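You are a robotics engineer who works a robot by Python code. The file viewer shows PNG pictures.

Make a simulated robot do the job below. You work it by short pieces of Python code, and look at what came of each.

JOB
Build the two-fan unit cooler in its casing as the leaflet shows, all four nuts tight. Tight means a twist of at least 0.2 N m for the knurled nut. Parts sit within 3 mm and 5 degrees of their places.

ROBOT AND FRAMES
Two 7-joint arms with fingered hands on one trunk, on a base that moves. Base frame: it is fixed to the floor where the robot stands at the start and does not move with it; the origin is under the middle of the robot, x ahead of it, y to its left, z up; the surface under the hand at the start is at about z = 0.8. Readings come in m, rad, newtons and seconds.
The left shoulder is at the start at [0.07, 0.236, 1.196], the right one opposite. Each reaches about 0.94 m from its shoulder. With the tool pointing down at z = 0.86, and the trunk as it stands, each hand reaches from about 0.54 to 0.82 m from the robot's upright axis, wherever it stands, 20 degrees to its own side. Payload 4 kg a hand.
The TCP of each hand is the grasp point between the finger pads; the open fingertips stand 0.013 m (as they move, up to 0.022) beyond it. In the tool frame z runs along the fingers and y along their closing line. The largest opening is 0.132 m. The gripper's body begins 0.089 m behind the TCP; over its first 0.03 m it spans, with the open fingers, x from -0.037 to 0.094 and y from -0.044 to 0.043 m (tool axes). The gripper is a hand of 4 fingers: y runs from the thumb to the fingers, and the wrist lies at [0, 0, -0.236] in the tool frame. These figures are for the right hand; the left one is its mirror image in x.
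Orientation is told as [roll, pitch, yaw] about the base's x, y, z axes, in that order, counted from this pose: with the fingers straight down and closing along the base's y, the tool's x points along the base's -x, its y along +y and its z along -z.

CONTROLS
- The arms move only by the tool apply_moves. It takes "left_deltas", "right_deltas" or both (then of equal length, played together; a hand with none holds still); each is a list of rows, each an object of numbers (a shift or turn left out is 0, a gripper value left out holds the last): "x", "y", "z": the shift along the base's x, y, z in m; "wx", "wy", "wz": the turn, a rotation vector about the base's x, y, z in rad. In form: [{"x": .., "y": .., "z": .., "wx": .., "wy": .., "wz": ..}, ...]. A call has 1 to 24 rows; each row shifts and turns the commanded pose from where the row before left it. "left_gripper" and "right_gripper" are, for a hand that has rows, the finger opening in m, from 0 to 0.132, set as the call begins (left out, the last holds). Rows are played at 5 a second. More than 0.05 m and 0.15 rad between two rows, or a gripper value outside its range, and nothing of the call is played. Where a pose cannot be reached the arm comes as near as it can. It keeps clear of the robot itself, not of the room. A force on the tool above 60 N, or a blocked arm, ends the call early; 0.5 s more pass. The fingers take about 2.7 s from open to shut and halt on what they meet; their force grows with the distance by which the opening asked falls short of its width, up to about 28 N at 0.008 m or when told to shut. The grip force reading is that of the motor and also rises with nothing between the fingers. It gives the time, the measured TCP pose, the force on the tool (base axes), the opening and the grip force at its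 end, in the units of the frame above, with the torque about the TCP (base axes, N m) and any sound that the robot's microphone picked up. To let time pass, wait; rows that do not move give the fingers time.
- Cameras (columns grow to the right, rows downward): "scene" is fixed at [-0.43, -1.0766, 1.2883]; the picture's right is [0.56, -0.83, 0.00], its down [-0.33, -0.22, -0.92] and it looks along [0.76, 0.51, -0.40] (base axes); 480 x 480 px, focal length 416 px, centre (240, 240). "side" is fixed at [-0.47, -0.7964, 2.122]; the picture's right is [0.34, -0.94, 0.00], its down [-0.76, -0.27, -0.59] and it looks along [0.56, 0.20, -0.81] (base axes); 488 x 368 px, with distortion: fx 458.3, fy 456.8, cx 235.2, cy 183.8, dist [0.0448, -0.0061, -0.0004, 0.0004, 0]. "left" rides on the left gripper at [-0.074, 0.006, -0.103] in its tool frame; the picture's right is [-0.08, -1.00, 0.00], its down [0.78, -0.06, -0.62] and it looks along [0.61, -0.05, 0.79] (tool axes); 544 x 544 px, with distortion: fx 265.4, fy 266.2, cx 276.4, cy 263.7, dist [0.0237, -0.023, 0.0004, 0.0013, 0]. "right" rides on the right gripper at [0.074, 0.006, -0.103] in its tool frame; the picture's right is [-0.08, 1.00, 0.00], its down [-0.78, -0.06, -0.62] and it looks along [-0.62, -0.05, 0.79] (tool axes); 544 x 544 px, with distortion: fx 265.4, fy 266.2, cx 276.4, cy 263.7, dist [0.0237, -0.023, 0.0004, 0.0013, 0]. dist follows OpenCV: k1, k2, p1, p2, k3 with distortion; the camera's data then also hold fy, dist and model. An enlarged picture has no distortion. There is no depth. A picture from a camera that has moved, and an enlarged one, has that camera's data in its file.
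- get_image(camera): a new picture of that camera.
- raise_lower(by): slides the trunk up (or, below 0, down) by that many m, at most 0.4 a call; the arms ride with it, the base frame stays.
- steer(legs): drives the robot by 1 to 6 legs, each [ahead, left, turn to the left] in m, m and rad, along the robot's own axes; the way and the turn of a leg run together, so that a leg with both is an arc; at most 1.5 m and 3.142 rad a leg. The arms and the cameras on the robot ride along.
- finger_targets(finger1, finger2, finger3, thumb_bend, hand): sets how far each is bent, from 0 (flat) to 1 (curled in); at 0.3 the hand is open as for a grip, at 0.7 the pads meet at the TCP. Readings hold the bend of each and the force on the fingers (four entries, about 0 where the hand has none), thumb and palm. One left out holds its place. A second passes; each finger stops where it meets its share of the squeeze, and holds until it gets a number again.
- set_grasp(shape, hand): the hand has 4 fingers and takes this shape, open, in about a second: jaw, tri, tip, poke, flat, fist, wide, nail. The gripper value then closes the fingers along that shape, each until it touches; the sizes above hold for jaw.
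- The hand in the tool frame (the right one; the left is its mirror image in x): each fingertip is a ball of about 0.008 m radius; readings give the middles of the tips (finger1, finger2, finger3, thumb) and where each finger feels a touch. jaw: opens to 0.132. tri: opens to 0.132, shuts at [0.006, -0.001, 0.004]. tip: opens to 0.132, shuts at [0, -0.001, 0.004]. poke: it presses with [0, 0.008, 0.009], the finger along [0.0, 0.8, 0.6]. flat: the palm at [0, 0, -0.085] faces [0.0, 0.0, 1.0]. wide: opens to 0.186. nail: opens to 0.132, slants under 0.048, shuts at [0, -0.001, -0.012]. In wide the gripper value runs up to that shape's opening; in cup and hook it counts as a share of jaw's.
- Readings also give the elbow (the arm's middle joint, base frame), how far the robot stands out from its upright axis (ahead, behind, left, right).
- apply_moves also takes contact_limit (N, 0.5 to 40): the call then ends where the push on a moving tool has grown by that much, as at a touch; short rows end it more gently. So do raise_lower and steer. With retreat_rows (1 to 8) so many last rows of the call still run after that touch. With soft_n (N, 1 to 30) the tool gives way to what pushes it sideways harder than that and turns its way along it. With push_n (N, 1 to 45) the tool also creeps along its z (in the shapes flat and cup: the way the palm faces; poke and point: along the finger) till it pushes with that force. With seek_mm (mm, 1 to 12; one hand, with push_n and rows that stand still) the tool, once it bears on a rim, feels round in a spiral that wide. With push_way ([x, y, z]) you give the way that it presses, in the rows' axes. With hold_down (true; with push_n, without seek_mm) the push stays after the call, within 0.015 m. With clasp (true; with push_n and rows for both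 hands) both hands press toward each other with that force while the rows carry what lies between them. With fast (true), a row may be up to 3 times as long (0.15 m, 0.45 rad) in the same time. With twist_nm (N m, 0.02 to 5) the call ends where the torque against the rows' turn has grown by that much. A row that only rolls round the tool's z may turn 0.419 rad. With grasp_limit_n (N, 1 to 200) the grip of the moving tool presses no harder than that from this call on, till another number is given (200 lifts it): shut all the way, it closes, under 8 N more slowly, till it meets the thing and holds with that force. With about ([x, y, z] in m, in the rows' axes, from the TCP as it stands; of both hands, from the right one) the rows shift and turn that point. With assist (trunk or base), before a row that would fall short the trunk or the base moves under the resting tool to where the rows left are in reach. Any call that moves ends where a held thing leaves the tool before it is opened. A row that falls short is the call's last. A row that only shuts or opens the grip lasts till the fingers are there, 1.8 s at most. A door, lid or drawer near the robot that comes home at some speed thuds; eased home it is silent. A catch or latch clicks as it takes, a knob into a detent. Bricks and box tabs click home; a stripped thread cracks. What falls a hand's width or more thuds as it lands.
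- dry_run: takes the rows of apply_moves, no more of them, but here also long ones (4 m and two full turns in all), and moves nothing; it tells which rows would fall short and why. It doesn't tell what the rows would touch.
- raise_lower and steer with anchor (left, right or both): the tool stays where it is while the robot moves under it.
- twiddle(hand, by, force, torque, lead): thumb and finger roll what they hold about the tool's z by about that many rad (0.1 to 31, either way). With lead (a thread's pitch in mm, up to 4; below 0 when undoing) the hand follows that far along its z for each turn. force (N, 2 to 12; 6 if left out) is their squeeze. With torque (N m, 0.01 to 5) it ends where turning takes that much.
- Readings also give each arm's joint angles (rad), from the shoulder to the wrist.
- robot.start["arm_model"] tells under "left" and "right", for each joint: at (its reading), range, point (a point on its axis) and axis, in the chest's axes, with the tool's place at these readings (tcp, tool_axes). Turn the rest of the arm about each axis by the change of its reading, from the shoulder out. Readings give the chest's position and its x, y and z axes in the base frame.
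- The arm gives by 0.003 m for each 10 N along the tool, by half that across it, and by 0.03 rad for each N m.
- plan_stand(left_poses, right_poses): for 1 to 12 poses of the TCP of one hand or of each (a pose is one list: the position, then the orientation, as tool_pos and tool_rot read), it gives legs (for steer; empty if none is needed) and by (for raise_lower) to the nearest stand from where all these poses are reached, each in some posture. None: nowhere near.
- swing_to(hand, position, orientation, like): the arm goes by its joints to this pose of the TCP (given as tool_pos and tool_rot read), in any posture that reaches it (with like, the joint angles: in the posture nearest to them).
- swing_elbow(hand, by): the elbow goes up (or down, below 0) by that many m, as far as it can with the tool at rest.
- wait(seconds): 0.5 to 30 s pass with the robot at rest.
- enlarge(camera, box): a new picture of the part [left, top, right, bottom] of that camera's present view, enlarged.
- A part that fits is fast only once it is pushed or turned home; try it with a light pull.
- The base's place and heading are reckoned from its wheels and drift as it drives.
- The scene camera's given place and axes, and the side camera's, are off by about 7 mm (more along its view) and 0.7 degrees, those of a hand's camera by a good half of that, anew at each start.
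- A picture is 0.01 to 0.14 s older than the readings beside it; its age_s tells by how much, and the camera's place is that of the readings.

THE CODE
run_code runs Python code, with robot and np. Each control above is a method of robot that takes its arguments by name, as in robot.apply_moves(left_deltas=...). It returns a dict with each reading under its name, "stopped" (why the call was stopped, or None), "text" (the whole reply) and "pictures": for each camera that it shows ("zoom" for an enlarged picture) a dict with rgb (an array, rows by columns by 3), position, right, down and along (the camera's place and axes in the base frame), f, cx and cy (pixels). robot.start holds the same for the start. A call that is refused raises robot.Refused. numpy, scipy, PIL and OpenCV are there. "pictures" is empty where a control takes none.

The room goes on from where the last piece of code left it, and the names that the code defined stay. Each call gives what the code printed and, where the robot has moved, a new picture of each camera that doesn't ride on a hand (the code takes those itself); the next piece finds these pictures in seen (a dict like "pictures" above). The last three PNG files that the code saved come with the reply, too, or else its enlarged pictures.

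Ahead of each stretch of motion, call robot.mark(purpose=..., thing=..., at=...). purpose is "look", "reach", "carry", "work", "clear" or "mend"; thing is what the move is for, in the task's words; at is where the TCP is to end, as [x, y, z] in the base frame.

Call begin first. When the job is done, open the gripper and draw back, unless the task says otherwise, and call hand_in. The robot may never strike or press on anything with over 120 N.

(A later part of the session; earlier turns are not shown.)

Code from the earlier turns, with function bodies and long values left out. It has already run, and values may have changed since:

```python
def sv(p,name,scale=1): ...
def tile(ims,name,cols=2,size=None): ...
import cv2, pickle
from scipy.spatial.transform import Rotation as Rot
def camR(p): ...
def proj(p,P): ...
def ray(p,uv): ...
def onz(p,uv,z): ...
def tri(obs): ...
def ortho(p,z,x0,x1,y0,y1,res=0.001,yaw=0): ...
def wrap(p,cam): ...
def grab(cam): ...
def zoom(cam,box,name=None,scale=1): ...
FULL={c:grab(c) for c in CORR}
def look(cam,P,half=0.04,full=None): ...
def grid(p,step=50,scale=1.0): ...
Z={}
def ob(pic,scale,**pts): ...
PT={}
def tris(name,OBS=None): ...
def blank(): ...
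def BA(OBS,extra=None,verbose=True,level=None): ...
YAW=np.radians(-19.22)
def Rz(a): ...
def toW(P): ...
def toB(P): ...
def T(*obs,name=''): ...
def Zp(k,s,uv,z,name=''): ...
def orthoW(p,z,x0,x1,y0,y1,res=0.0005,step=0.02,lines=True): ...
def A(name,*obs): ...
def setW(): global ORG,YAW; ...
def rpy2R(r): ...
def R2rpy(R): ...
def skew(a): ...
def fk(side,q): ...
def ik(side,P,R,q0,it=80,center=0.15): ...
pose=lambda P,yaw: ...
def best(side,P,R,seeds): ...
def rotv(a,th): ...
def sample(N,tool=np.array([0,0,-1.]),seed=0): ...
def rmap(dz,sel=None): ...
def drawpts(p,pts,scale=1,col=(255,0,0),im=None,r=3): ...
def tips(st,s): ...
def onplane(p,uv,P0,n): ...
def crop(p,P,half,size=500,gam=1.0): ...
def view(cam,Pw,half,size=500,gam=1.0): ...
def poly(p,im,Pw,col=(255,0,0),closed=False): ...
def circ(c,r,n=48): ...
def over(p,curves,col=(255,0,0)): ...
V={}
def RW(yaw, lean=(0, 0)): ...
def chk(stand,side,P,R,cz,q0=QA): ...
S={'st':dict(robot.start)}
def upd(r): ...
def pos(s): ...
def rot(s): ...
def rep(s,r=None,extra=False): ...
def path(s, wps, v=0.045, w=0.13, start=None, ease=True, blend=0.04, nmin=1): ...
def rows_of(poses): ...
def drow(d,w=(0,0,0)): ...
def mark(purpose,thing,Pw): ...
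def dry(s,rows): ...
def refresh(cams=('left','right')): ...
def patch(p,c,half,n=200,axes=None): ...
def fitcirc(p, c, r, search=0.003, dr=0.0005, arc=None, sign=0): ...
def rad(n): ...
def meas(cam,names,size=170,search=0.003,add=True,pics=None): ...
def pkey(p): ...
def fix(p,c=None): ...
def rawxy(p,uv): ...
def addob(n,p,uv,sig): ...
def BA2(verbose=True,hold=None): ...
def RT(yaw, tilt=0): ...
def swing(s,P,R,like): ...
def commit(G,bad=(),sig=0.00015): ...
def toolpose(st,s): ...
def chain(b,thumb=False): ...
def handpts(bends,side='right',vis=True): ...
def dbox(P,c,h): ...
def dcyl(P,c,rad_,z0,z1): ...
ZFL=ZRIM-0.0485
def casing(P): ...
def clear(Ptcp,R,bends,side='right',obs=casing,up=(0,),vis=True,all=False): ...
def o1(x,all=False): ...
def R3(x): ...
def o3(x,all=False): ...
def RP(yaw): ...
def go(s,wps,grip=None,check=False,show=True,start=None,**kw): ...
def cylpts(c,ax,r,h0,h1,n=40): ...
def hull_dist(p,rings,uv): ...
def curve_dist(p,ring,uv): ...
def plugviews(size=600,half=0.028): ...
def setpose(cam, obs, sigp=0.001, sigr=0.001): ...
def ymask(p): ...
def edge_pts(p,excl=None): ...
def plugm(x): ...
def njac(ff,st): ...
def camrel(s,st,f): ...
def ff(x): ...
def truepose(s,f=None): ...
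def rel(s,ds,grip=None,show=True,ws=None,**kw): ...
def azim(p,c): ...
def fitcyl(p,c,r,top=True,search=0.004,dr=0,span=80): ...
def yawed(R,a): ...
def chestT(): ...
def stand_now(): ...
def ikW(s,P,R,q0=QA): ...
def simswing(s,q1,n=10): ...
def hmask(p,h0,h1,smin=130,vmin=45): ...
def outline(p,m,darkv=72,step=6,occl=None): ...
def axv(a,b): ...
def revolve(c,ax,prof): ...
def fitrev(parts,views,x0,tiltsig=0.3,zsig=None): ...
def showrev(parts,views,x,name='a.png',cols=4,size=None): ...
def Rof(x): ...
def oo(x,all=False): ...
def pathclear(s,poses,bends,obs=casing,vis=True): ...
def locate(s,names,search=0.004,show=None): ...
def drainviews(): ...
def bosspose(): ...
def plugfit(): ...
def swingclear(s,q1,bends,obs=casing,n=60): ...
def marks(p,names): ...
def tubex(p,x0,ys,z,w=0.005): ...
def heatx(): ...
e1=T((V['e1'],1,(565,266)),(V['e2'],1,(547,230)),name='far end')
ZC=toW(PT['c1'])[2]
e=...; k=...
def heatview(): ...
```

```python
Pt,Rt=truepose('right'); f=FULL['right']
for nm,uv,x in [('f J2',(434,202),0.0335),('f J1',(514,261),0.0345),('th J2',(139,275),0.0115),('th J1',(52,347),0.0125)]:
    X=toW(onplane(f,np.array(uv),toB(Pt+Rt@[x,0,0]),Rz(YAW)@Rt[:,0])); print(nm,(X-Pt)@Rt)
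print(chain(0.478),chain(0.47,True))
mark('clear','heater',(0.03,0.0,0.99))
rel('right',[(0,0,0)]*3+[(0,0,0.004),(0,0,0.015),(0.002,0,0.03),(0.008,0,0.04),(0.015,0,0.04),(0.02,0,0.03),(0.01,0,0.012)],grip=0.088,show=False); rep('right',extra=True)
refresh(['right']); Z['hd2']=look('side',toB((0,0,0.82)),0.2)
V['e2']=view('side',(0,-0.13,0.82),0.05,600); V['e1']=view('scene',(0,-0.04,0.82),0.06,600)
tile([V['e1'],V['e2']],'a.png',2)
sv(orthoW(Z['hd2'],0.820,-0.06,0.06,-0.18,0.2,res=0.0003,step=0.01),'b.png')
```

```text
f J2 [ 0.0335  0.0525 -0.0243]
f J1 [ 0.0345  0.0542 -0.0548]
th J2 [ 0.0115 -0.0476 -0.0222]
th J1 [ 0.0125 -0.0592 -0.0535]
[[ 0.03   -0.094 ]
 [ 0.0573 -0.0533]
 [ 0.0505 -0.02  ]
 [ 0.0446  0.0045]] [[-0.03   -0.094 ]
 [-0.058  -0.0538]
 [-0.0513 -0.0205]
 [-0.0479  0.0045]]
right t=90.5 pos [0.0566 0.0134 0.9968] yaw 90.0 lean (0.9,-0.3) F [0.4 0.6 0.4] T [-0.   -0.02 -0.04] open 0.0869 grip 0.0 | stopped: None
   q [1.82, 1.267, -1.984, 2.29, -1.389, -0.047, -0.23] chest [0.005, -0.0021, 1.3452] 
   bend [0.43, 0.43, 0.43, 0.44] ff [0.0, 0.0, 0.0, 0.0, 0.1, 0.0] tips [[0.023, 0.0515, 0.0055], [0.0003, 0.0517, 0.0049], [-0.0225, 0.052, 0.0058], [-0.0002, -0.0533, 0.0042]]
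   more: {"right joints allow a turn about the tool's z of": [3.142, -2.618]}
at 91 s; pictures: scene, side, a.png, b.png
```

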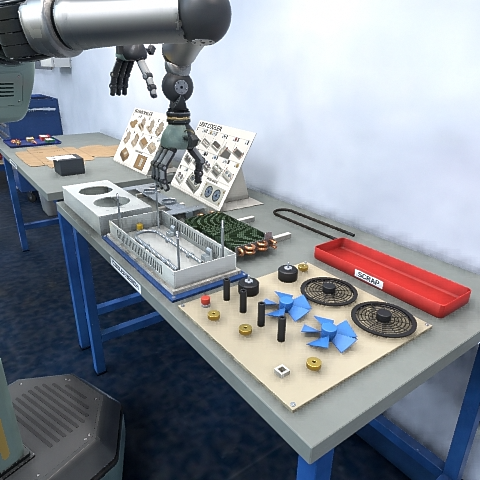

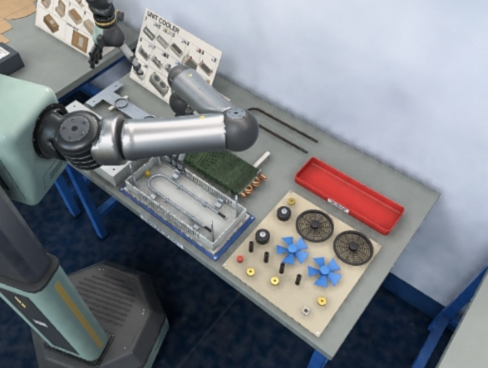

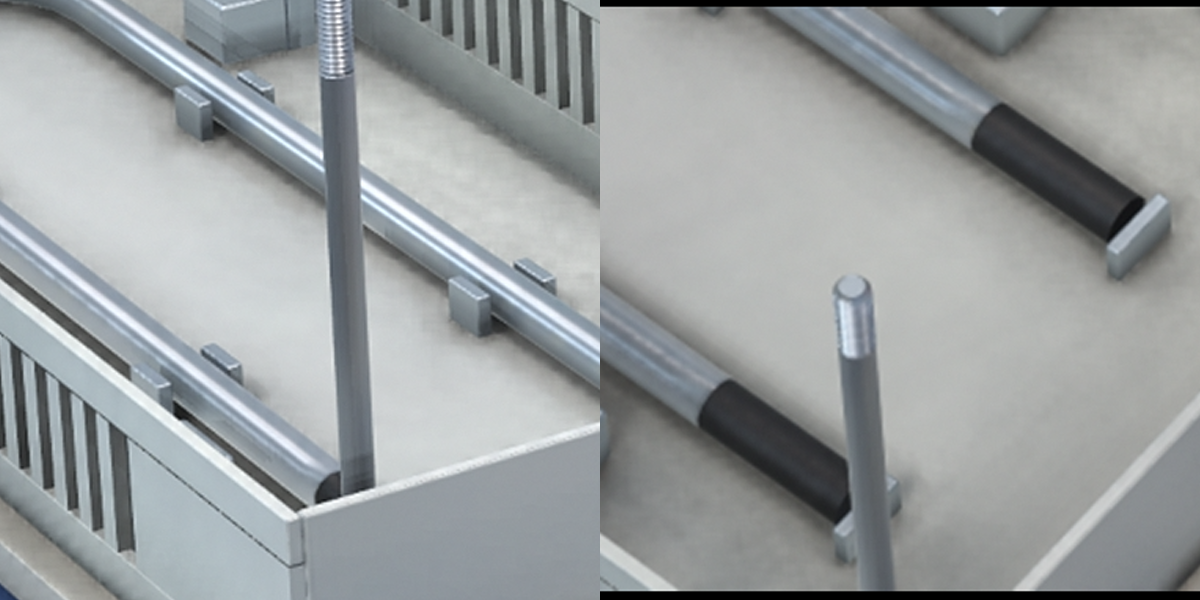

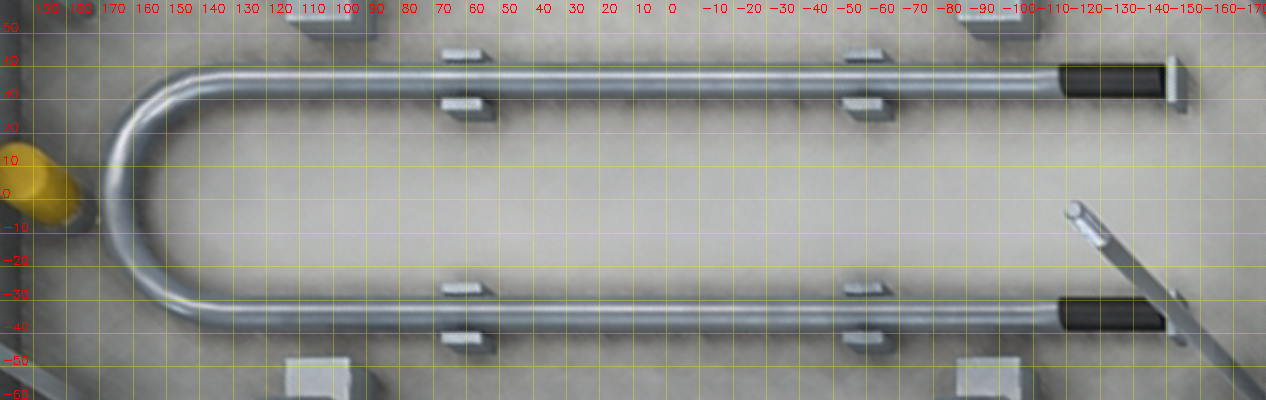

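```python
ODO={'t':np.zeros(3),'a':0.0}
def o2t(P): return Rz(ODO['a'])@np.array(P,float)+ODO['t']
def t2o(P): return Rz(-ODO['a'])@(np.array(P,float)-ODO['t'])
def wrap(p,cam):
    p=dict(p); p['cam']=cam; p['R0']=camR(p); p['p0']=np.array(p['position'],float)
    if cam in('left','right'): p['R0']=p['R0']@Rz(ODO['a']).T; p['p0']=o2t(p['p0'])
    return fix(p)
def toolpose(st,s): return o2t(st[s+'_tool_pos']),Rz(ODO['a'])@rpy2R(st[s+'_tool_rot'])
def pos(s): return toW(toolpose(S['st'],s)[0])
def rot(s): return Rz(YAW).T@toolpose(S['st'],s)[1]
def tips(st,s):
    P,R=toolpose(st,s); return P+np.array(st[s+'_fingertips'])@R.T
def chestT():
    st=S['st']; return o2t(st['chest position']),Rz(ODO['a'])@np.array(st['chest axes']).T
def WO(): return Rz(YAW-ODO['a'])
def drow(d,w=(0,0,0)):
    return {k:round(float(x),6) for k,x in zip(['x','y','z','wx','wy','wz'],np.r_[WO()@np.array(d,float),WO()@np.array(w,float)])}
def rows_of(poses): return [drow(Pb-Pa,Rot.from_matrix(Rb@Ra.T).as_rotvec()) for (Pa,Ra),(Pb,Rb) in zip(poses[:-1],poses[1:])]
def mark(purpose,thing,Pw): robot.mark(purpose=purpose,thing=thing,at=[round(float(x),4) for x in t2o(toB(Pw))])
def swing(s,P,R,like):
    r=upd(robot.swing_to(hand=s,position=[float(x) for x in t2o(toB(P))],orientation=[float(x) for x in R2rpy(WO()@R)],like=[float(x) for x in like])); rep(s,extra=True); return r
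def rep(s,r=None,extra=False):
    st=S['st']; R=rot(s); z=R[:,2]; y=R[:,1]
    print('%s t=%.1f'%(s,st['time']),pos(s),'yaw %.1f lean (%.1f,%.1f)'%(np.degrees(np.arctan2(-y[0],y[1])),np.degrees(np.arcsin(-z[0])),np.degrees(np.arcsin(-z[1]))),
      'F',np.round(np.array(st[s+'_ft_force'])@WO(),1),'T',np.round(np.array(st[s+'_torque'])@WO(),2),'open',st[s+'_opening'],'grip',st[s+'_gripper_force'],'| stop:',(st.get('stopped') or '-')[:110])
    L=S['last']
    if extra:
        print('   q',np.round(st[s+'_joint angles'],2).tolist(),'cz',st['chest position'][2],'ff',st[s+'_finger forces'],'tips(mm)',np.round(np.array(st[s+'_fingertips'])*1000,1).tolist())
        if s+'_mean force' in L: print('   meanF',np.round(np.array(L[s+'_mean force'])@WO(),1),end='')
        if s+'_touch' in L: print('   touch',[None if t is None else np.round(np.array(t)*1000,1).tolist() for t in L[s+'_touch']])
    o={k:v for k,v in L.items() if k not in robot.start and 'mean force' not in k and '_touch' not in k and 'joints allow' not in k and not k.startswith('stopped')}
    if o: print('   more:',o)
def drive(x,y,h):
    (x0,y0,h0),_=stand_now(); d=Rz(np.radians(-h0))[:2,:2]@np.array([x-x0,y-y0]); th=np.radians(h-h0)
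    Vm=np.array([[np.sin(th),-(1-np.cos(th))],[1-np.cos(th),np.sin(th)]])/th if abs(th)>1e-4 else np.eye(2)
    a,l=np.linalg.solve(Vm,d); print('leg',a,l,th); r=upd(robot.steer(legs=[[float(a),float(l),float(th)]])); print(r['stopped'],r['robot x, y, heading'],stand_now()); return r
print(stand_now())
mark('reach','coil',(0.24,-0.136,0.862))
drive(-0.405,0.085,0)
rep('right'); rep('left')
refresh(); tile([FULL['left'],FULL['right']],'a.png',2,700)
```

```text
((np.float64(-0.39970127317806), np.float64(0.21069270904691112), np.float64(19.249745009294074)), np.float64(1.3452))
leg -0.02636337049371352 -0.12361805244845052 -0.33597143058152806
None [-0.0477, -0.1211, -0.33] ((np.float64(-0.40595314564049156), np.float64(0.07970307552305742), np.float64(0.42916228631602854)), np.float64(1.3438))
right t=92.5 [-0.038  -0.2532  0.9964] yaw 71.1 lean (0.7,-0.7) F [ 0.3 -0.4  0.5] T [-0.01  0.01 -0.02] open 0.0869 grip 0.1 | stop: -
left t=92.5 [0.0701 0.0144 1.2046] yaw 0.5 lean (0.1,-0.3) F [-0.2  0.7  0.8] T [ 0.01 -0.05  0.04] open 0.1318 grip 0.0 | stop: -
at 93 s; pictures: scene, side, a.png
```

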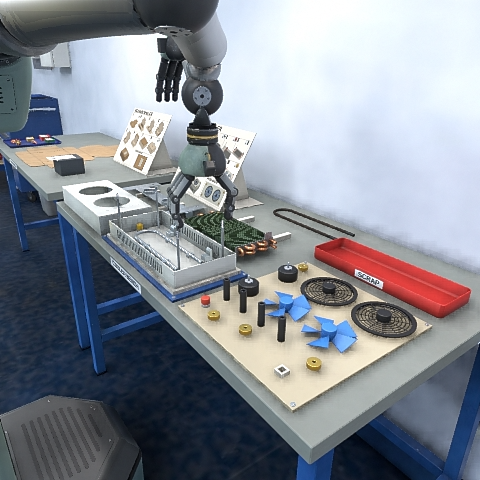

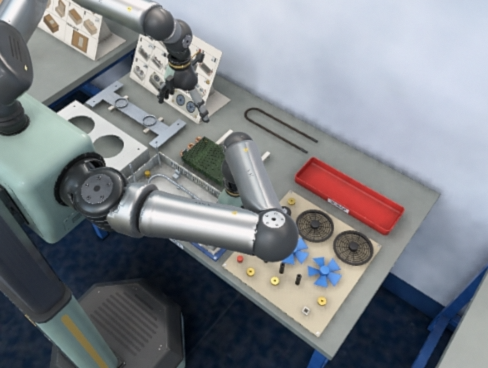

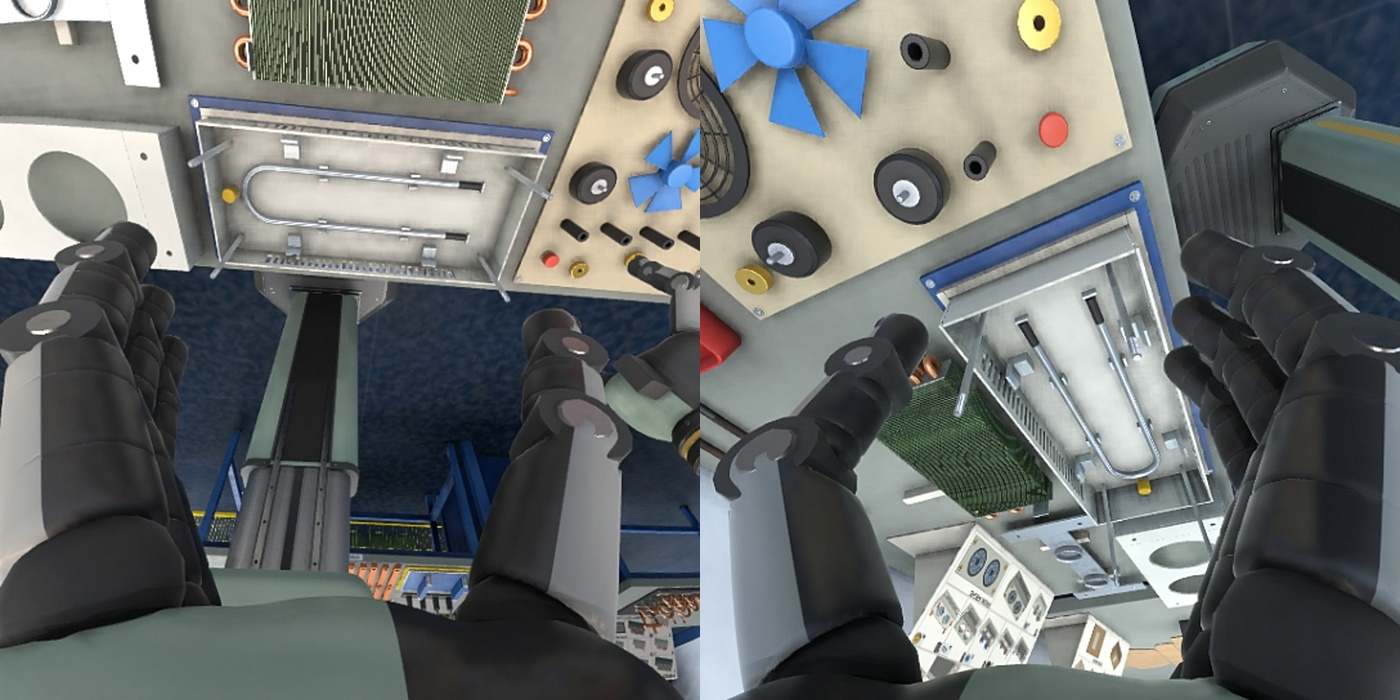

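```python
def meas(cam,names,size=130,search=0.003,quiet=False,half=None):
    ims=[]; got=[]; txt=[]
    for n in names:
        c=toW(PT[n]); r=rad(n); p=view(cam,c,half or max(0.011,r+search+0.003),400)
        cc,rr,sc=fitcirc(p,c,r,search,dr=0.0004)
        uv=proj(fix(p),toB(cc))[0]; got.append((n,p,uv))
        im=cv2.resize(over(p,[circ(cc,rr)]),(size,size),interpolation=cv2.INTER_AREA); cv2.putText(im,'%s %s'%(cam[:2],n),(2,12),0,0.45,(255,0,255),1); ims.append(im)
        txt.append('%s %s'%(n,np.round((cc-c)[:2]*1000,1)))
    if not quiet: print(cam,'; '.join(txt))
    return got,ims
G={}; G['left'],i1=meas('left',['lidFR','lidNR','brNR','jFL','jFR','nut1','sp1'],search=0.008); G['right'],i2=meas('right',['jNR','jFR','bNL','bFL','sp1','sp2','nut1','nut4','lidFR'],search=0.008)
tile(i1+i2,'a.png',8)
```

```text
left lidFR [ 0.4 -2.9]; lidNR [ 0.5 -2.5]; brNR [ 0.5 -3.1]; jFL [ 0.4 -2.9]; jFR [-1.3 -3.3]; nut1 [-1.8 -2.7]; sp1 [-2.  -3.5]
right jNR [-2.3 -2.3]; jFR [-2.1 -3.3]; bNL [-2.5 -2.2]; bFL [-2.  -4.1]; sp1 [-2.6 -2.9]; sp2 [-2.9 -3. ]; nut1 [-3.  -2.4]; nut4 [-2.3 -3.9]; lidFR [-0.2 -5.5]
at 93 s; pictures: a.png
```

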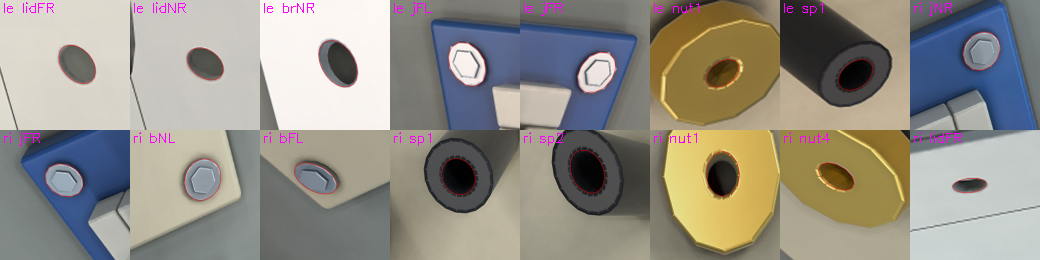

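```python
def fitodo(G,bad=()):
    A_=[];B_=[]
    for cam in G:
        for n,p,uv in G[cam]:
            if (cam,n) in bad: continue
            A_.append(onz(fix(p),uv,PT[n][2])[:2]); B_.append(PT[n][:2])
    A_=np.array(A_);B_=np.array(B_); a0=A_.mean(0); b0=B_.mean(0); a=A_-a0; b=B_-b0
    th=np.arctan2((a[:,0]*b[:,1]-a[:,1]*b[:,0]).sum(),(a*b).sum()); t=np.r_[b0,0]-Rz(th)@np.r_[a0,0]
    print('odo turn deg %.3f'%np.degrees(th),'shift',np.round((b0-a0)*1000,1),'res',np.round(np.abs(a@Rz(th)[:2,:2].T-b).max()*1000,1))
    ODO['t']=Rz(th)@ODO['t']+t; ODO['a']+=th
fitodo(G,bad={('right','lidFR')}); refresh(); print(stand_now())
ZCT=toW(PT['coilFL'])[2]
TL=np.array([(toW(PT['tabLf'])[0]+toW(PT['tabLn'])[0])/2,0.1359,ZCT+0.0115]); TR=np.array([(toW(PT['tabRf'])[0]+toW(PT['tabRn'])[0])/2,-0.1365,ZCT+0.0115]); print(TL,TR,(TL+TR)/2)
RL=RT(180,15); RR_=RT(0,15); print(RL[:,2],RR_[:,2])
GC=np.array([0,-0.001,0.0045]); stand,_=stand_now(); sh=np.array([-(TL[0]+TR[0])/2,0,0])
ZSEAT=ZFL+0.0135; print(ZSEAT)
for cz in (1.344,1.39):
  for s_,T_,R_ in (('left',TL,RL),('right',TR,RR_)):
    for nm,P in [('pick',T_),('up',T_+[0,0,0.09]),('over',T_+sh+[0,0,0.09]),('in',T_+sh+[0,0,0.013])]:
        q,e,mg,pts=chk(stand,s_,P-R_@GC,R_,cz); print(cz,s_,nm,'e %.3f m %.2f j%d'%(e,mg[:6].min(),mg[:6].argmin()+1),np.round(q,2))
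tipb=lambda b:[0,b,0,b]
for s_,T_,R_ in (('left',TL,RL),('right',TR,RR_)):
    ps=path(s_,[(T_+sh+[0,0,0.09]-R_@GC,R_),(T_+sh+[0,0,0.013]-R_@GC,R_)],start=(T_+[0,0,0.09]-R_@GC,R_),v=0.01,blend=0.015)
    print(s_,pathclear(s_,ps,tipb(0.69)),pathclear(s_,ps[-6:],tipb(0.65)))
blank()
```

```text
odo turn deg 0.280 shift [2.5 2.3] res 0.7
((np.float64(-0.40545580970875883), np.float64(0.08054057004434877), np.float64(0.7087522607272602)), np.float64(1.3437999999999999))
[0.1488 0.1359 0.8573] [ 0.2405 -0.1365  0.8573] [ 0.1947 -0.0003  0.8573]
[-0.2588  0.     -0.9659] [ 0.2588  0.     -0.9659]
0.8287348741824292
1.344 left pick e 0.000 m 0.21 j5 [ 1.43 -0.09 -2.14  0.72 -1.26  0.51  0.85]
1.344 left up e 0.000 m 0.22 j5 [ 1.66 -0.01 -2.16  1.01 -1.25  0.61  1.  ]
1.344 left over e 0.000 m 0.32 j5 [ 1.69  0.28 -2.01  1.93 -1.15  0.24  1.6 ]
1.344 left in e 0.000 m 0.30 j5 [ 1.48  0.27 -2.    1.78 -1.16  0.08  1.48]
1.344 right pick e 0.000 m 0.38 j5 [ 1.23  0.59 -1.58  1.28 -1.08 -0.37  0.61]
1.344 right up e 0.000 m 0.31 j5 [ 1.51  0.63 -1.77  1.45 -1.16 -0.21  0.81]
1.344 right over e 0.000 m 0.24 j5 [ 1.57  0.89 -1.9   2.21 -1.23 -0.44  1.28]
1.344 right in e 0.000 m 0.31 j5 [ 1.22  0.9  -1.72  2.06 -1.15 -0.62  1.07]
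1.39 left pick e 0.000 m 0.21 j2 [ 1.33 -0.19 -2.31  0.54 -1.16  0.63  0.85]
1.39 left up e 0.000 m 0.21 j5 [ 1.54 -0.04 -2.14  0.89 -1.26  0.54  0.94]
1.39 left over e 0.000 m 0.31 j5 [ 1.56  0.27 -2.01  1.85 -1.16  0.14  1.54]
1.39 left in e 0.000 m 0.29 j5 [ 1.35  0.26 -1.98  1.67 -1.17  0.    1.39]
1.39 right pick e 0.000 m 0.44 j5 [ 1.1   0.55 -1.47  1.17 -1.02 -0.43  0.48]
1.39 right up e 0.000 m 0.34 j5 [ 1.37  0.62 -1.68  1.37 -1.13 -0.29  0.72]
1.39 right over e 0.000 m 0.28 j5 [ 1.37  0.9  -1.8   2.12 -1.19 -0.55  1.16]
1.39 right in e 0.000 m 0.39 j5 [ 1.    0.89 -1.58  1.95 -1.08 -0.7   0.9 ]
left (0.0106, 'studNL', 65, array([-0.0447,  0.1349,  0.8746])) (0.0079, 'studNL', 65, array([-0.0447,  0.1349,  0.9169]))
right (0.0102, 'studFR', 65, array([ 0.0448, -0.1355,  0.9336])) (0.0076, 'studFR', 65, array([ 0.0447, -0.1355,  0.9169]))
at 93 s; pictures: z.png
```

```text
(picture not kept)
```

```python
def resample(ps,n):
    # same path with n rows, eased
    m=len(ps)-1; wt=np.ones(n); 
    if n>4: wt[0]=wt[-1]=0.5
    u=np.cumsum(wt)/wt.sum()*m; out=[ps[0]]
    for x in u:
        k=min(int(x),m-1); a=x-k; rv=Rot.from_matrix(ps[k+1][1]@ps[k][1].T).as_rotvec()
        out.append((ps[k][0]*(1-a)+ps[k+1][0]*a,Rot.from_rotvec(rv*a).as_matrix()@ps[k][1]))
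    return out
def go2(wl,wr,n,gl=None,gr=None,sl=None,sr=None,check=True,blend=0.03,**kw):
    pl_=resample(path('left',wl,v=0.004,w=0.0125,start=sl,ease=False,blend=blend),n); pr_=resample(path('right',wr,v=0.004,w=0.0125,start=sr,ease=False,blend=blend),n)
    a=dict(left_deltas=rows_of(pl_),right_deltas=rows_of(pr_))
    if check:
        t=robot.dry_run(**a)['text'].split('\n')[0]
        if 'every row' not in t: raise RuntimeError(t)
    if gl is not None: a['left_gripper']=gl
    if gr is not None: a['right_gripper']=gr
    a.update(kw); upd(robot.apply_moves(**a)); rep('left'); rep('right')
PLg=TL+[0.001,0,0]-RL@GC; PRg=TR-[0.001,0,0]-RR_@GC
mark('reach','coil',PRg)
upd(robot.set_grasp(shape='tip',hand='right')); upd(robot.set_grasp(shape='tip',hand='left'))
go2([((0.11,0.09,1.09),RT(90,7)),(PLg+[0.003,0,0.085],RT(175,15)),(PLg+[0,0,0.04],RL)],
    [((0.15,-0.17,1.0),RT(25,10)),(PRg+[0,0,0.085],RR_),(PRg+[0,0,0.04],RR_)],24,gl=0.022,gr=0.022,w=None) if False else None
wl=[((0.11,0.09,1.09),RT(90,7)),(PLg+[0,0,0.06],RL)]; wr=[((0.15,-0.17,1.0),RT(25,10)),(PRg+[0,0,0.06],RR_)]
go2(wl,wr,24,gl=0.022,gr=0.022)
rep('left',extra=True); rep('right',extra=True)
refresh(); tile([FULL['left'],FULL['right']],'a.png',2,700)
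```

```text
left t=100.3 [0.1494 0.1365 0.9228] yaw 179.7 lean (15.2,-0.0) F [-0.2  0.7 -0.1] T [-0.    0.01  0.04] open 0.0233 grip 0.0 | stop: -
right t=100.3 [ 0.2388 -0.1362  0.9218] yaw -0.1 lean (-14.8,0.1) F [0.9 0.1 0.7] T [-0.01 -0.    0.  ] open 0.0231 grip 0.1 | stop: -
left t=100.3 [0.1494 0.1365 0.9228] yaw 179.7 lean (15.2,-0.0) F [-0.2  0.7 -0.1] T [-0.    0.01  0.04] open 0.0233 grip 0.0 | stop: -
   q [1.56, -0.0, -2.06, 0.94, -1.32, 0.49, 0.93] cz 1.3464 ff [0.0, 0.1, 0.1, 0.1, 0.0, 0.0] tips(mm) [[-23.3, 98.4, -9.1], [0.6, 17.9, 4.5], [22.5, 102.1, -11.8], [0.3, -20.8, 2.5]]
right t=100.3 [ 0.2388 -0.1362  0.9218] yaw -0.1 lean (-14.8,0.1) F [0.9 0.1 0.7] T [-0.01 -0.    0.  ] open 0.0231 grip 0.1 | stop: -
   q [1.51, 0.62, -1.86, 1.45, -1.07, -0.21, 0.82] cz 1.3464 ff [0.0, 0.1, 0.1, 0.1, 0.0, 0.0] tips(mm) [[23.9, 101.2, -10.4], [0.7, 19.2, 5.6], [-22.9, 102.5, -13.3], [0.7, -20.8, 2.2]]
at 100 s; pictures: scene, side, a.png
```

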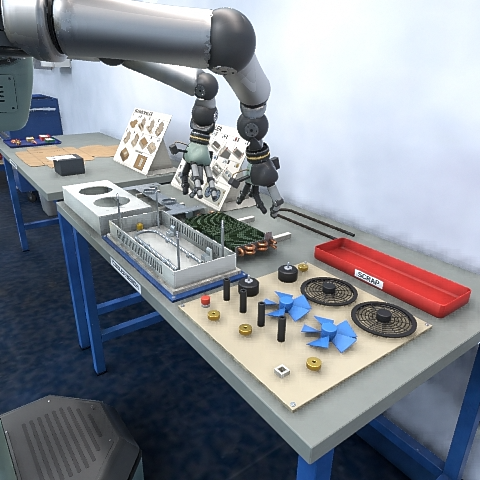

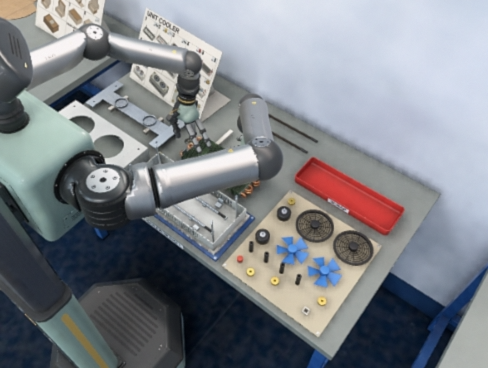

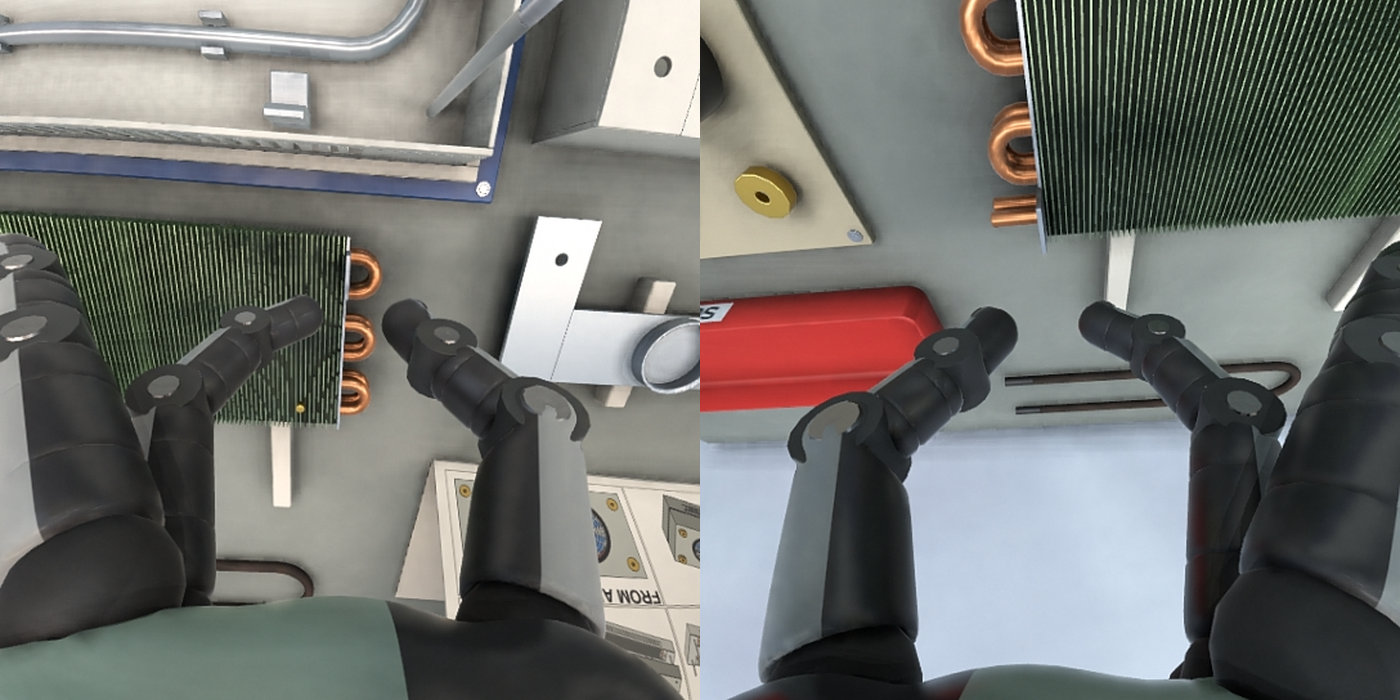

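```python
import inspect
refresh(('left','right','scene','side'))
from PIL import Image
tile([Image.fromarray(FULL[c]['rgb']) for c in ['left','right','scene','side']],'all.png',cols=2)
print(pos('left'),pos('right'),PLg,PRg)
```

```text
[0.1494 0.1365 0.9228] [ 0.2388 -0.1362  0.9218] [0.151  0.1349 0.8616] [ 0.2384 -0.1355  0.8616]
at 100 s; pictures: all.png
```

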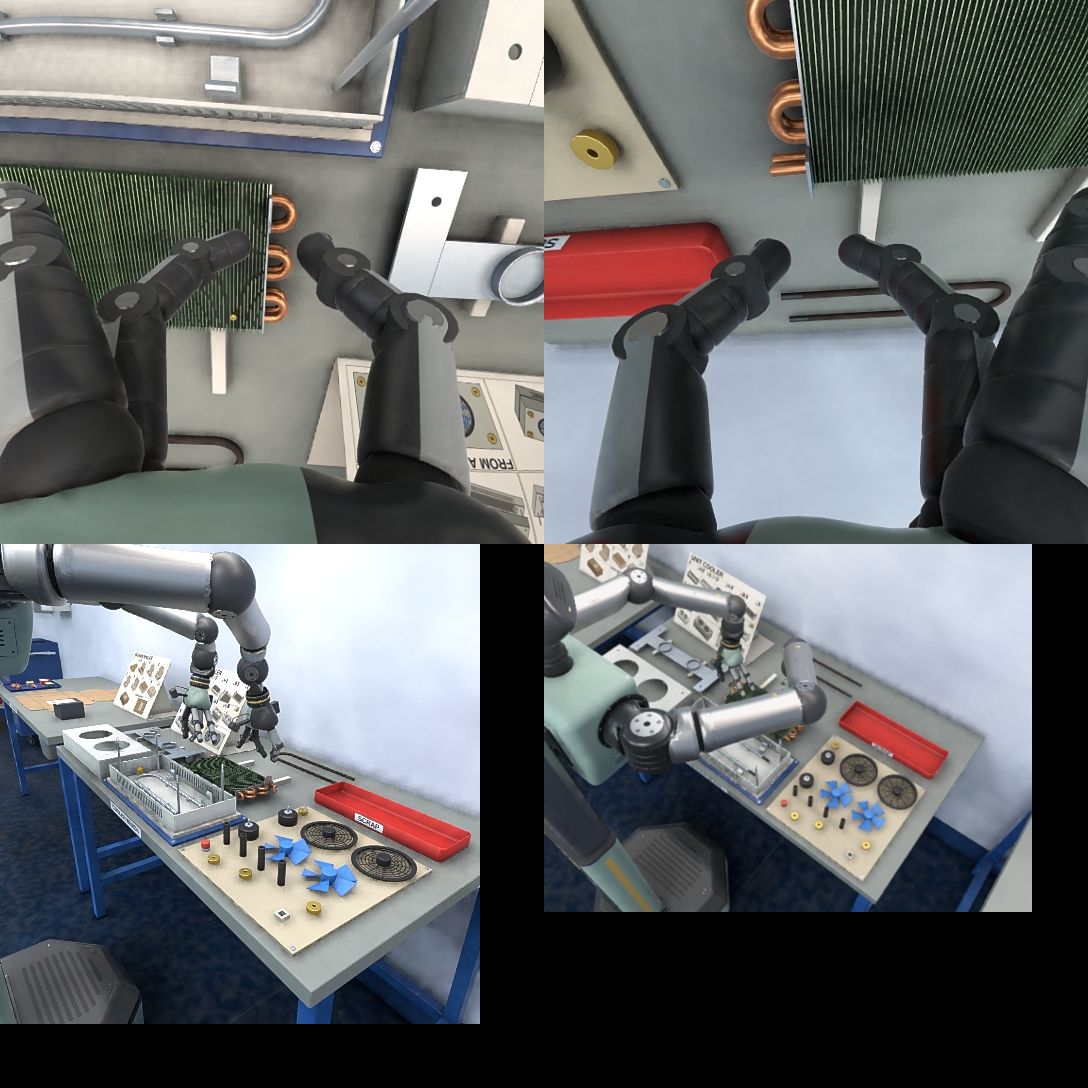

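```python
PLt,RLt=locate('left',['jFL','brNR','lidFR'],show='l1.png')
PRt,RRt=locate('right',['nut4','bFL'],show='l2.png')
def tabc(Tp):
    x,y,_=Tp; return np.array([[x-0.012,y,0.846],[x-0.012,y,0.864],[x+0.012,y,0.864],[x+0.012,y,0.846]])
ims=[]
for s,Tp in (('left',TL),('right',TR)):
    p=view(s,Tp,0.03,500); ims.append(over(p,[tabc(Tp)])); ims.append(p['rgb'])
tile(ims,'tabs.png',2)
import os; print(sorted(os.listdir('.')))
```

```text
left jFL [ 2.  -1.7]; brNR [ 2.  -1.9]; lidFR [ 2.1 -1.9]
true [0.1489 0.1386 0.9234] read [0.1494 0.1365 0.9228] res [-0.04  0.02  0.07 -0.07  0.01  0.02]
right nut4 [-0.4 -1.3]; bFL [-0.3 -1.4]
true [ 0.2386 -0.1349  0.9211] read [ 0.2388 -0.1362  0.9218] res [-0.04  0.04  0.06 -0.04]
['.link', '.mark', '.new', '.shown', 'a.png', 'all.png', 'b.png', 'c.png', 'l.png', 'l1.png', 'l2.png', 'now.json', 'pics', 'printed.txt', 'r.png', 'tabs.png', 'z.png']
at 100 s; pictures: l1.png, l2.png, tabs.png
```

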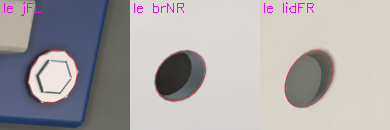

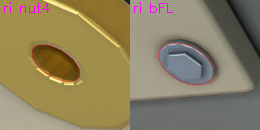

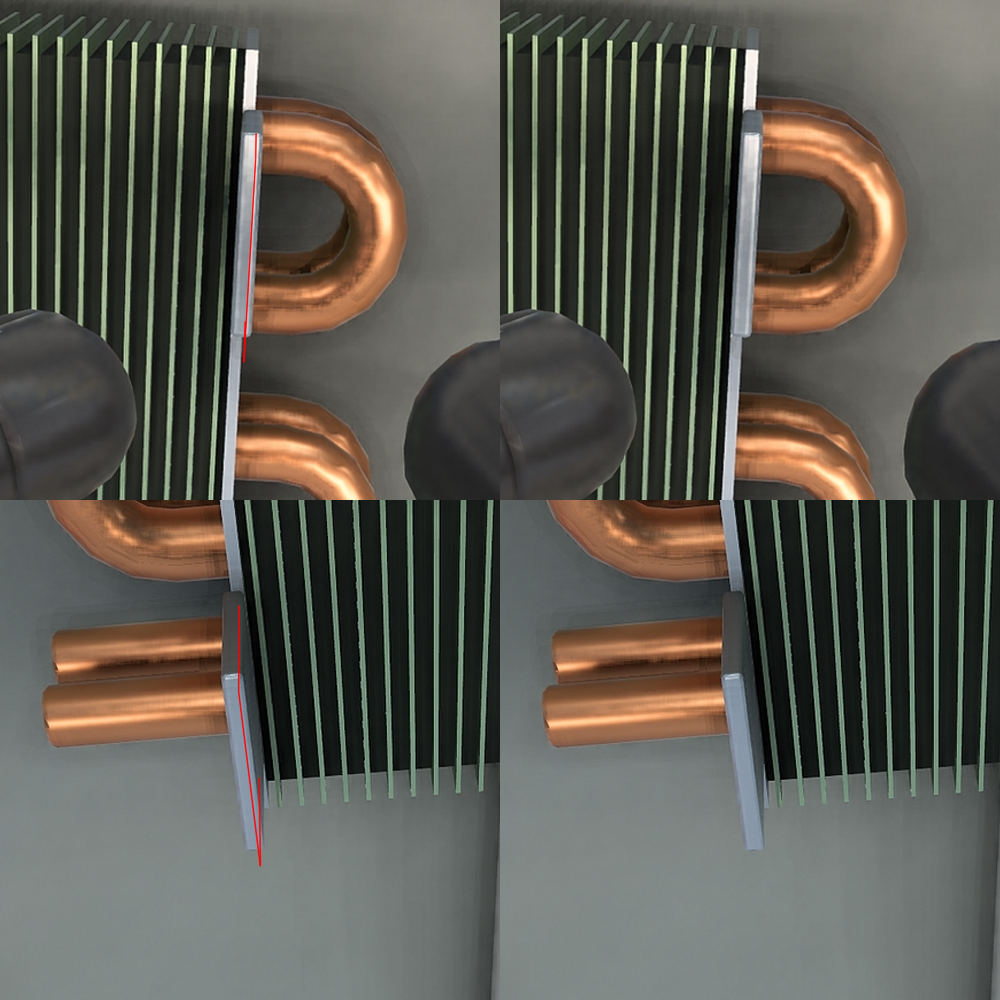

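```python
pL=view('left',TL,0.03,500); pR=view('right',TR,0.03,500); blank()
print(np.round(proj(fix(pL),toB(tabc(TL))),0)); print(np.round(proj(fix(pR),toB(tabc(TR))),0))
for nm,p,uv,z in [('L near top',pL,(252,133),0.864),('L far top',pL,(243,335),0.864),('L near base',pL,(255,110),0.8458),('R near top',pR,(231,677),0.864),('R far top',pR,(252,848),0.864),('R near base',pR,(232,593),0.8458)]:
    uv=np.array(uv,float); 
    if nm[0]=='R': uv[1]-=500
    print(nm,toW(onz(fix(p),uv,z)))
for k in ['tabLf','tabLn','tabRf','tabRn','coilFL','coilNL','coilNR','stub']: print(k,toW(PT[k]))
print(toW(fix(pL)['position']),toW(fix(pR)['position']))
```

```text
[[256. 133.]
 [256. 159.]
 [244. 362.]
 [245. 321.]]
[[239. 106.]
 [239. 192.]
 [260. 366.]
 [259. 278.]]
L near top [0.134  0.1353 0.864 ]
L far top [0.1575 0.1356 0.864 ]
L near base [0.134  0.1356 0.8458]
R near top [ 0.2267 -0.1371  0.864 ]
R far top [ 0.2497 -0.1372  0.864 ]
R near base [ 0.227  -0.1372  0.8458]
tabLf [0.1605 0.1359 0.8638]
tabLn [0.1372 0.1359 0.8639]
tabRf [ 0.2522 -0.1369  0.8638]
tabRn [ 0.2288 -0.1366  0.8639]
coilFL [0.2591 0.1363 0.8458]
coilNL [0.1304 0.1355 0.8458]
coilNR [ 0.1298 -0.1368  0.8458]
stub [0.2412 0.11   0.85  ]
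[0.1059 0.1346 1.0431] [ 0.1449 -0.1268  0.9981]
at 100 s; pictures: z.png
```

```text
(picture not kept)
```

```python
ims=[]
rect=np.array([[0.130,-0.136,ZCT],[0.2597,-0.136,ZCT],[0.2597,0.136,ZCT],[0.130,0.136,ZCT],[0.130,-0.136,ZCT]])
PS={}
for k,(s,c) in enumerate([('left',(0.2411,0.110,0.85)),('left',(0.2597,0.136,ZCT)),('left',(0.130,0.136,ZCT)),('left',(0.130,0.0,ZCT)),('right',(0.2597,-0.136,ZCT)),('right',(0.2597,0.0,ZCT))]):
    p=view(s,np.array(c),0.02,400); PS[k]=p
    dn=np.concatenate([np.linspace(rect[i],rect[i+1],60) for i in range(4)])
    ims.append(over(p,[dn,circ(np.array((0.2411,0.110,0.85)),0.003)]))
tile(ims,'c.png',3)
```

```text
at 100 s; pictures: c.png
```

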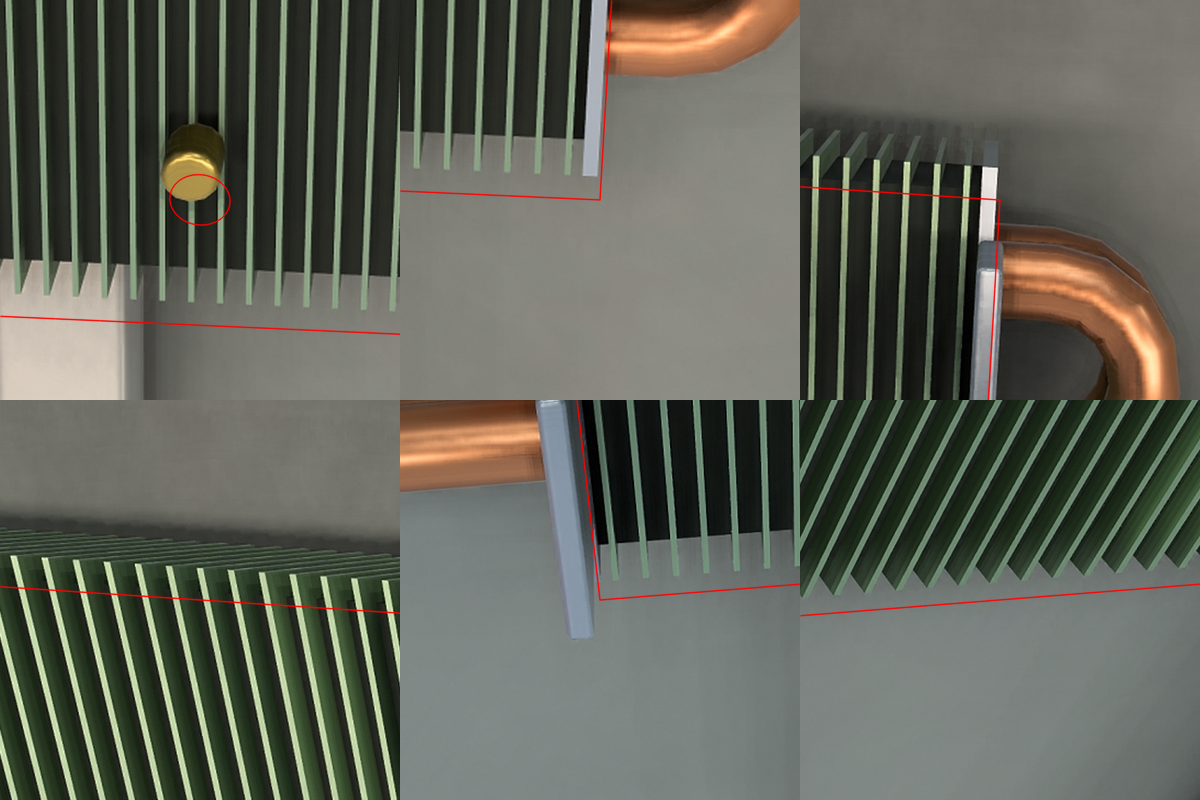

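```python
dL=np.array([-0.0031,-0.0005,0]); dR=np.array([-0.0022,-0.0007,0])
TL=TL+dL; TR=TR+dR; PLg=PLg+dL; PRg=PRg+dR
print(TL,TR,PLg,PRg,(TL+TR)/2)
rep('left',extra=True); rep('right',extra=True)
for s,R_,Rn in (('left',RLt,RL),('right',RRt,RR_)):
    print(s,np.degrees(Rot.from_matrix(R_@Rn.T).as_rotvec()), np.degrees(Rot.from_matrix(rot(s)@Rn.T).as_rotvec()))
    print(S['st'][s+'_finger bends'] if s+'_finger bends' in S['st'] else [k for k in S['st'] if k.startswith(s)])
```

```text
[0.1457 0.1354 0.8573] [ 0.2383 -0.1372  0.8573] [0.1479 0.1344 0.8616] [ 0.2362 -0.1362  0.8616] [ 0.192  -0.0009  0.8573]
left t=100.3 [0.1494 0.1365 0.9228] yaw 179.7 lean (15.2,-0.0) F [-0.2  0.7 -0.1] T [-0.    0.01  0.04] open 0.0233 grip 0.0 | stop: -
   q [1.56, -0.0, -2.06, 0.94, -1.32, 0.49, 0.93] cz 1.3464 ff [0.0, 0.1, 0.1, 0.1, 0.0, 0.0] tips(mm) [[-23.3, 98.4, -9.1], [0.6, 17.9, 4.5], [22.5, 102.1, -11.8], [0.3, -20.8, 2.5]]
right t=100.3 [ 0.2388 -0.1362  0.9218] yaw -0.1 lean (-14.8,0.1) F [0.9 0.1 0.7] T [-0.01 -0.    0.  ] open 0.0231 grip 0.1 | stop: -
   q [1.51, 0.62, -1.86, 1.45, -1.07, -0.21, 0.82] cz 1.3464 ff [0.0, 0.1, 0.1, 0.1, 0.0, 0.0] tips(mm) [[23.9, 101.2, -10.4], [0.7, 19.2, 5.6], [-22.9, 102.5, -13.3], [0.7, -20.8, 2.2]]
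left [-0.1026  0.2751 -0.2509] [-0.0549  0.1835 -0.251 ]
['left_tool_pos', 'left_tool_rot', 'left_ft_force', 'left_torque', 'left_opening', 'left_gripper_force', 'left_shape', 'left_bend', 'left_finger forces', 'left_fingertips', 'left_joint angles', 'left_elbow', 'left_mean force', "left joints allow a turn about the tool's z of"]
right [ 0.1893  0.2449 -0.0136] [-0.0553  0.2177 -0.0748]
['right_tool_pos', 'right_tool_rot', 'right_ft_force', 'right_torque', 'right_opening', 'right_gripper_force', 'right_shape', 'right_bend', 'right_finger forces', 'right_fingertips', 'right_joint angles', 'right_elbow', "right joints allow a turn about the tool's z of", 'right_mean force', 'right_touch']
at 100 s; pictures: none, as the robot has not moved
```

```python
mark('reach','coil (by its two lifting tabs)',PRg)
go2([(PLg,RL)],[(PRg,RR_)],8,gl=0.015,gr=0.015,sl=(PLt,RLt),sr=(PRt,RRt),contact_limit=4)
refresh()
PLt,RLt=locate('left',['jFL','brNR'],show='l1.png')
ims=[]
for s,Tp in (('left',TL),('right',TR)):
    p=view(s,Tp,0.03,500); ims.append(over(p,[tabc(Tp)])); 
tile(ims+[FULL['left']['rgb'],FULL['right']['rgb']],'tabs.png',2)
rep('left',extra=True); rep('right',extra=True)
```

```text
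left t=103.3 [0.1488 0.133  0.8606] yaw -179.8 lean (14.8,-0.0) F [-0.6  1.3  0.4] T [-0.01 -0.01  0.03] open 0.0139 grip 0.0 | stop: -
right t=103.3 [ 0.236  -0.1363  0.861 ] yaw 0.0 lean (-15.1,0.3) F [-0.6 -0.2 -0.2] T [ 0.01  0.   -0.03] open 0.0146 grip 0.1 | stop: -
left jFL [ 0.8 -3.2]; brNR [ 1. -3.]
true [0.1472 0.1351 0.8622] read [0.1488 0.133  0.8606] res [ 0.04  0.12  0.01 -0.14]
left t=103.3 [0.1488 0.133  0.8606] yaw -179.8 lean (14.8,-0.0) F [-0.6  1.3  0.4] T [-0.01 -0.01  0.03] open 0.0139 grip 0.0 | stop: -
   q [1.44, -0.07, -2.12, 0.79, -1.24, 0.48, 0.9] cz 1.3484 ff [0.1, 0.0, 0.1, 0.0, 0.1, 0.0] tips(mm) [[-22.8, 99.9, -9.9], [-0.3, 15.6, 5.0], [23.2, 103.6, -12.1], [0.3, -17.3, 4.3]]
right t=103.3 [ 0.236  -0.1363  0.861 ] yaw 0.0 lean (-15.1,0.3) F [-0.6 -0.2 -0.2] T [ 0.01  0.   -0.03] open 0.0146 grip 0.1 | stop: -
   q [1.41, 0.58, -1.9, 1.36, -0.95, -0.24, 0.78] cz 1.3484 ff [0.0, 0.0, 0.0, 0.1, 0.0, 0.0] tips(mm) [[22.5, 102.0, -11.7], [0.1, 15.0, 5.2], [-22.8, 100.7, -11.4], [0.6, -16.0, 2.6]]
at 103 s; pictures: scene, side, l1.png, tabs.png
```

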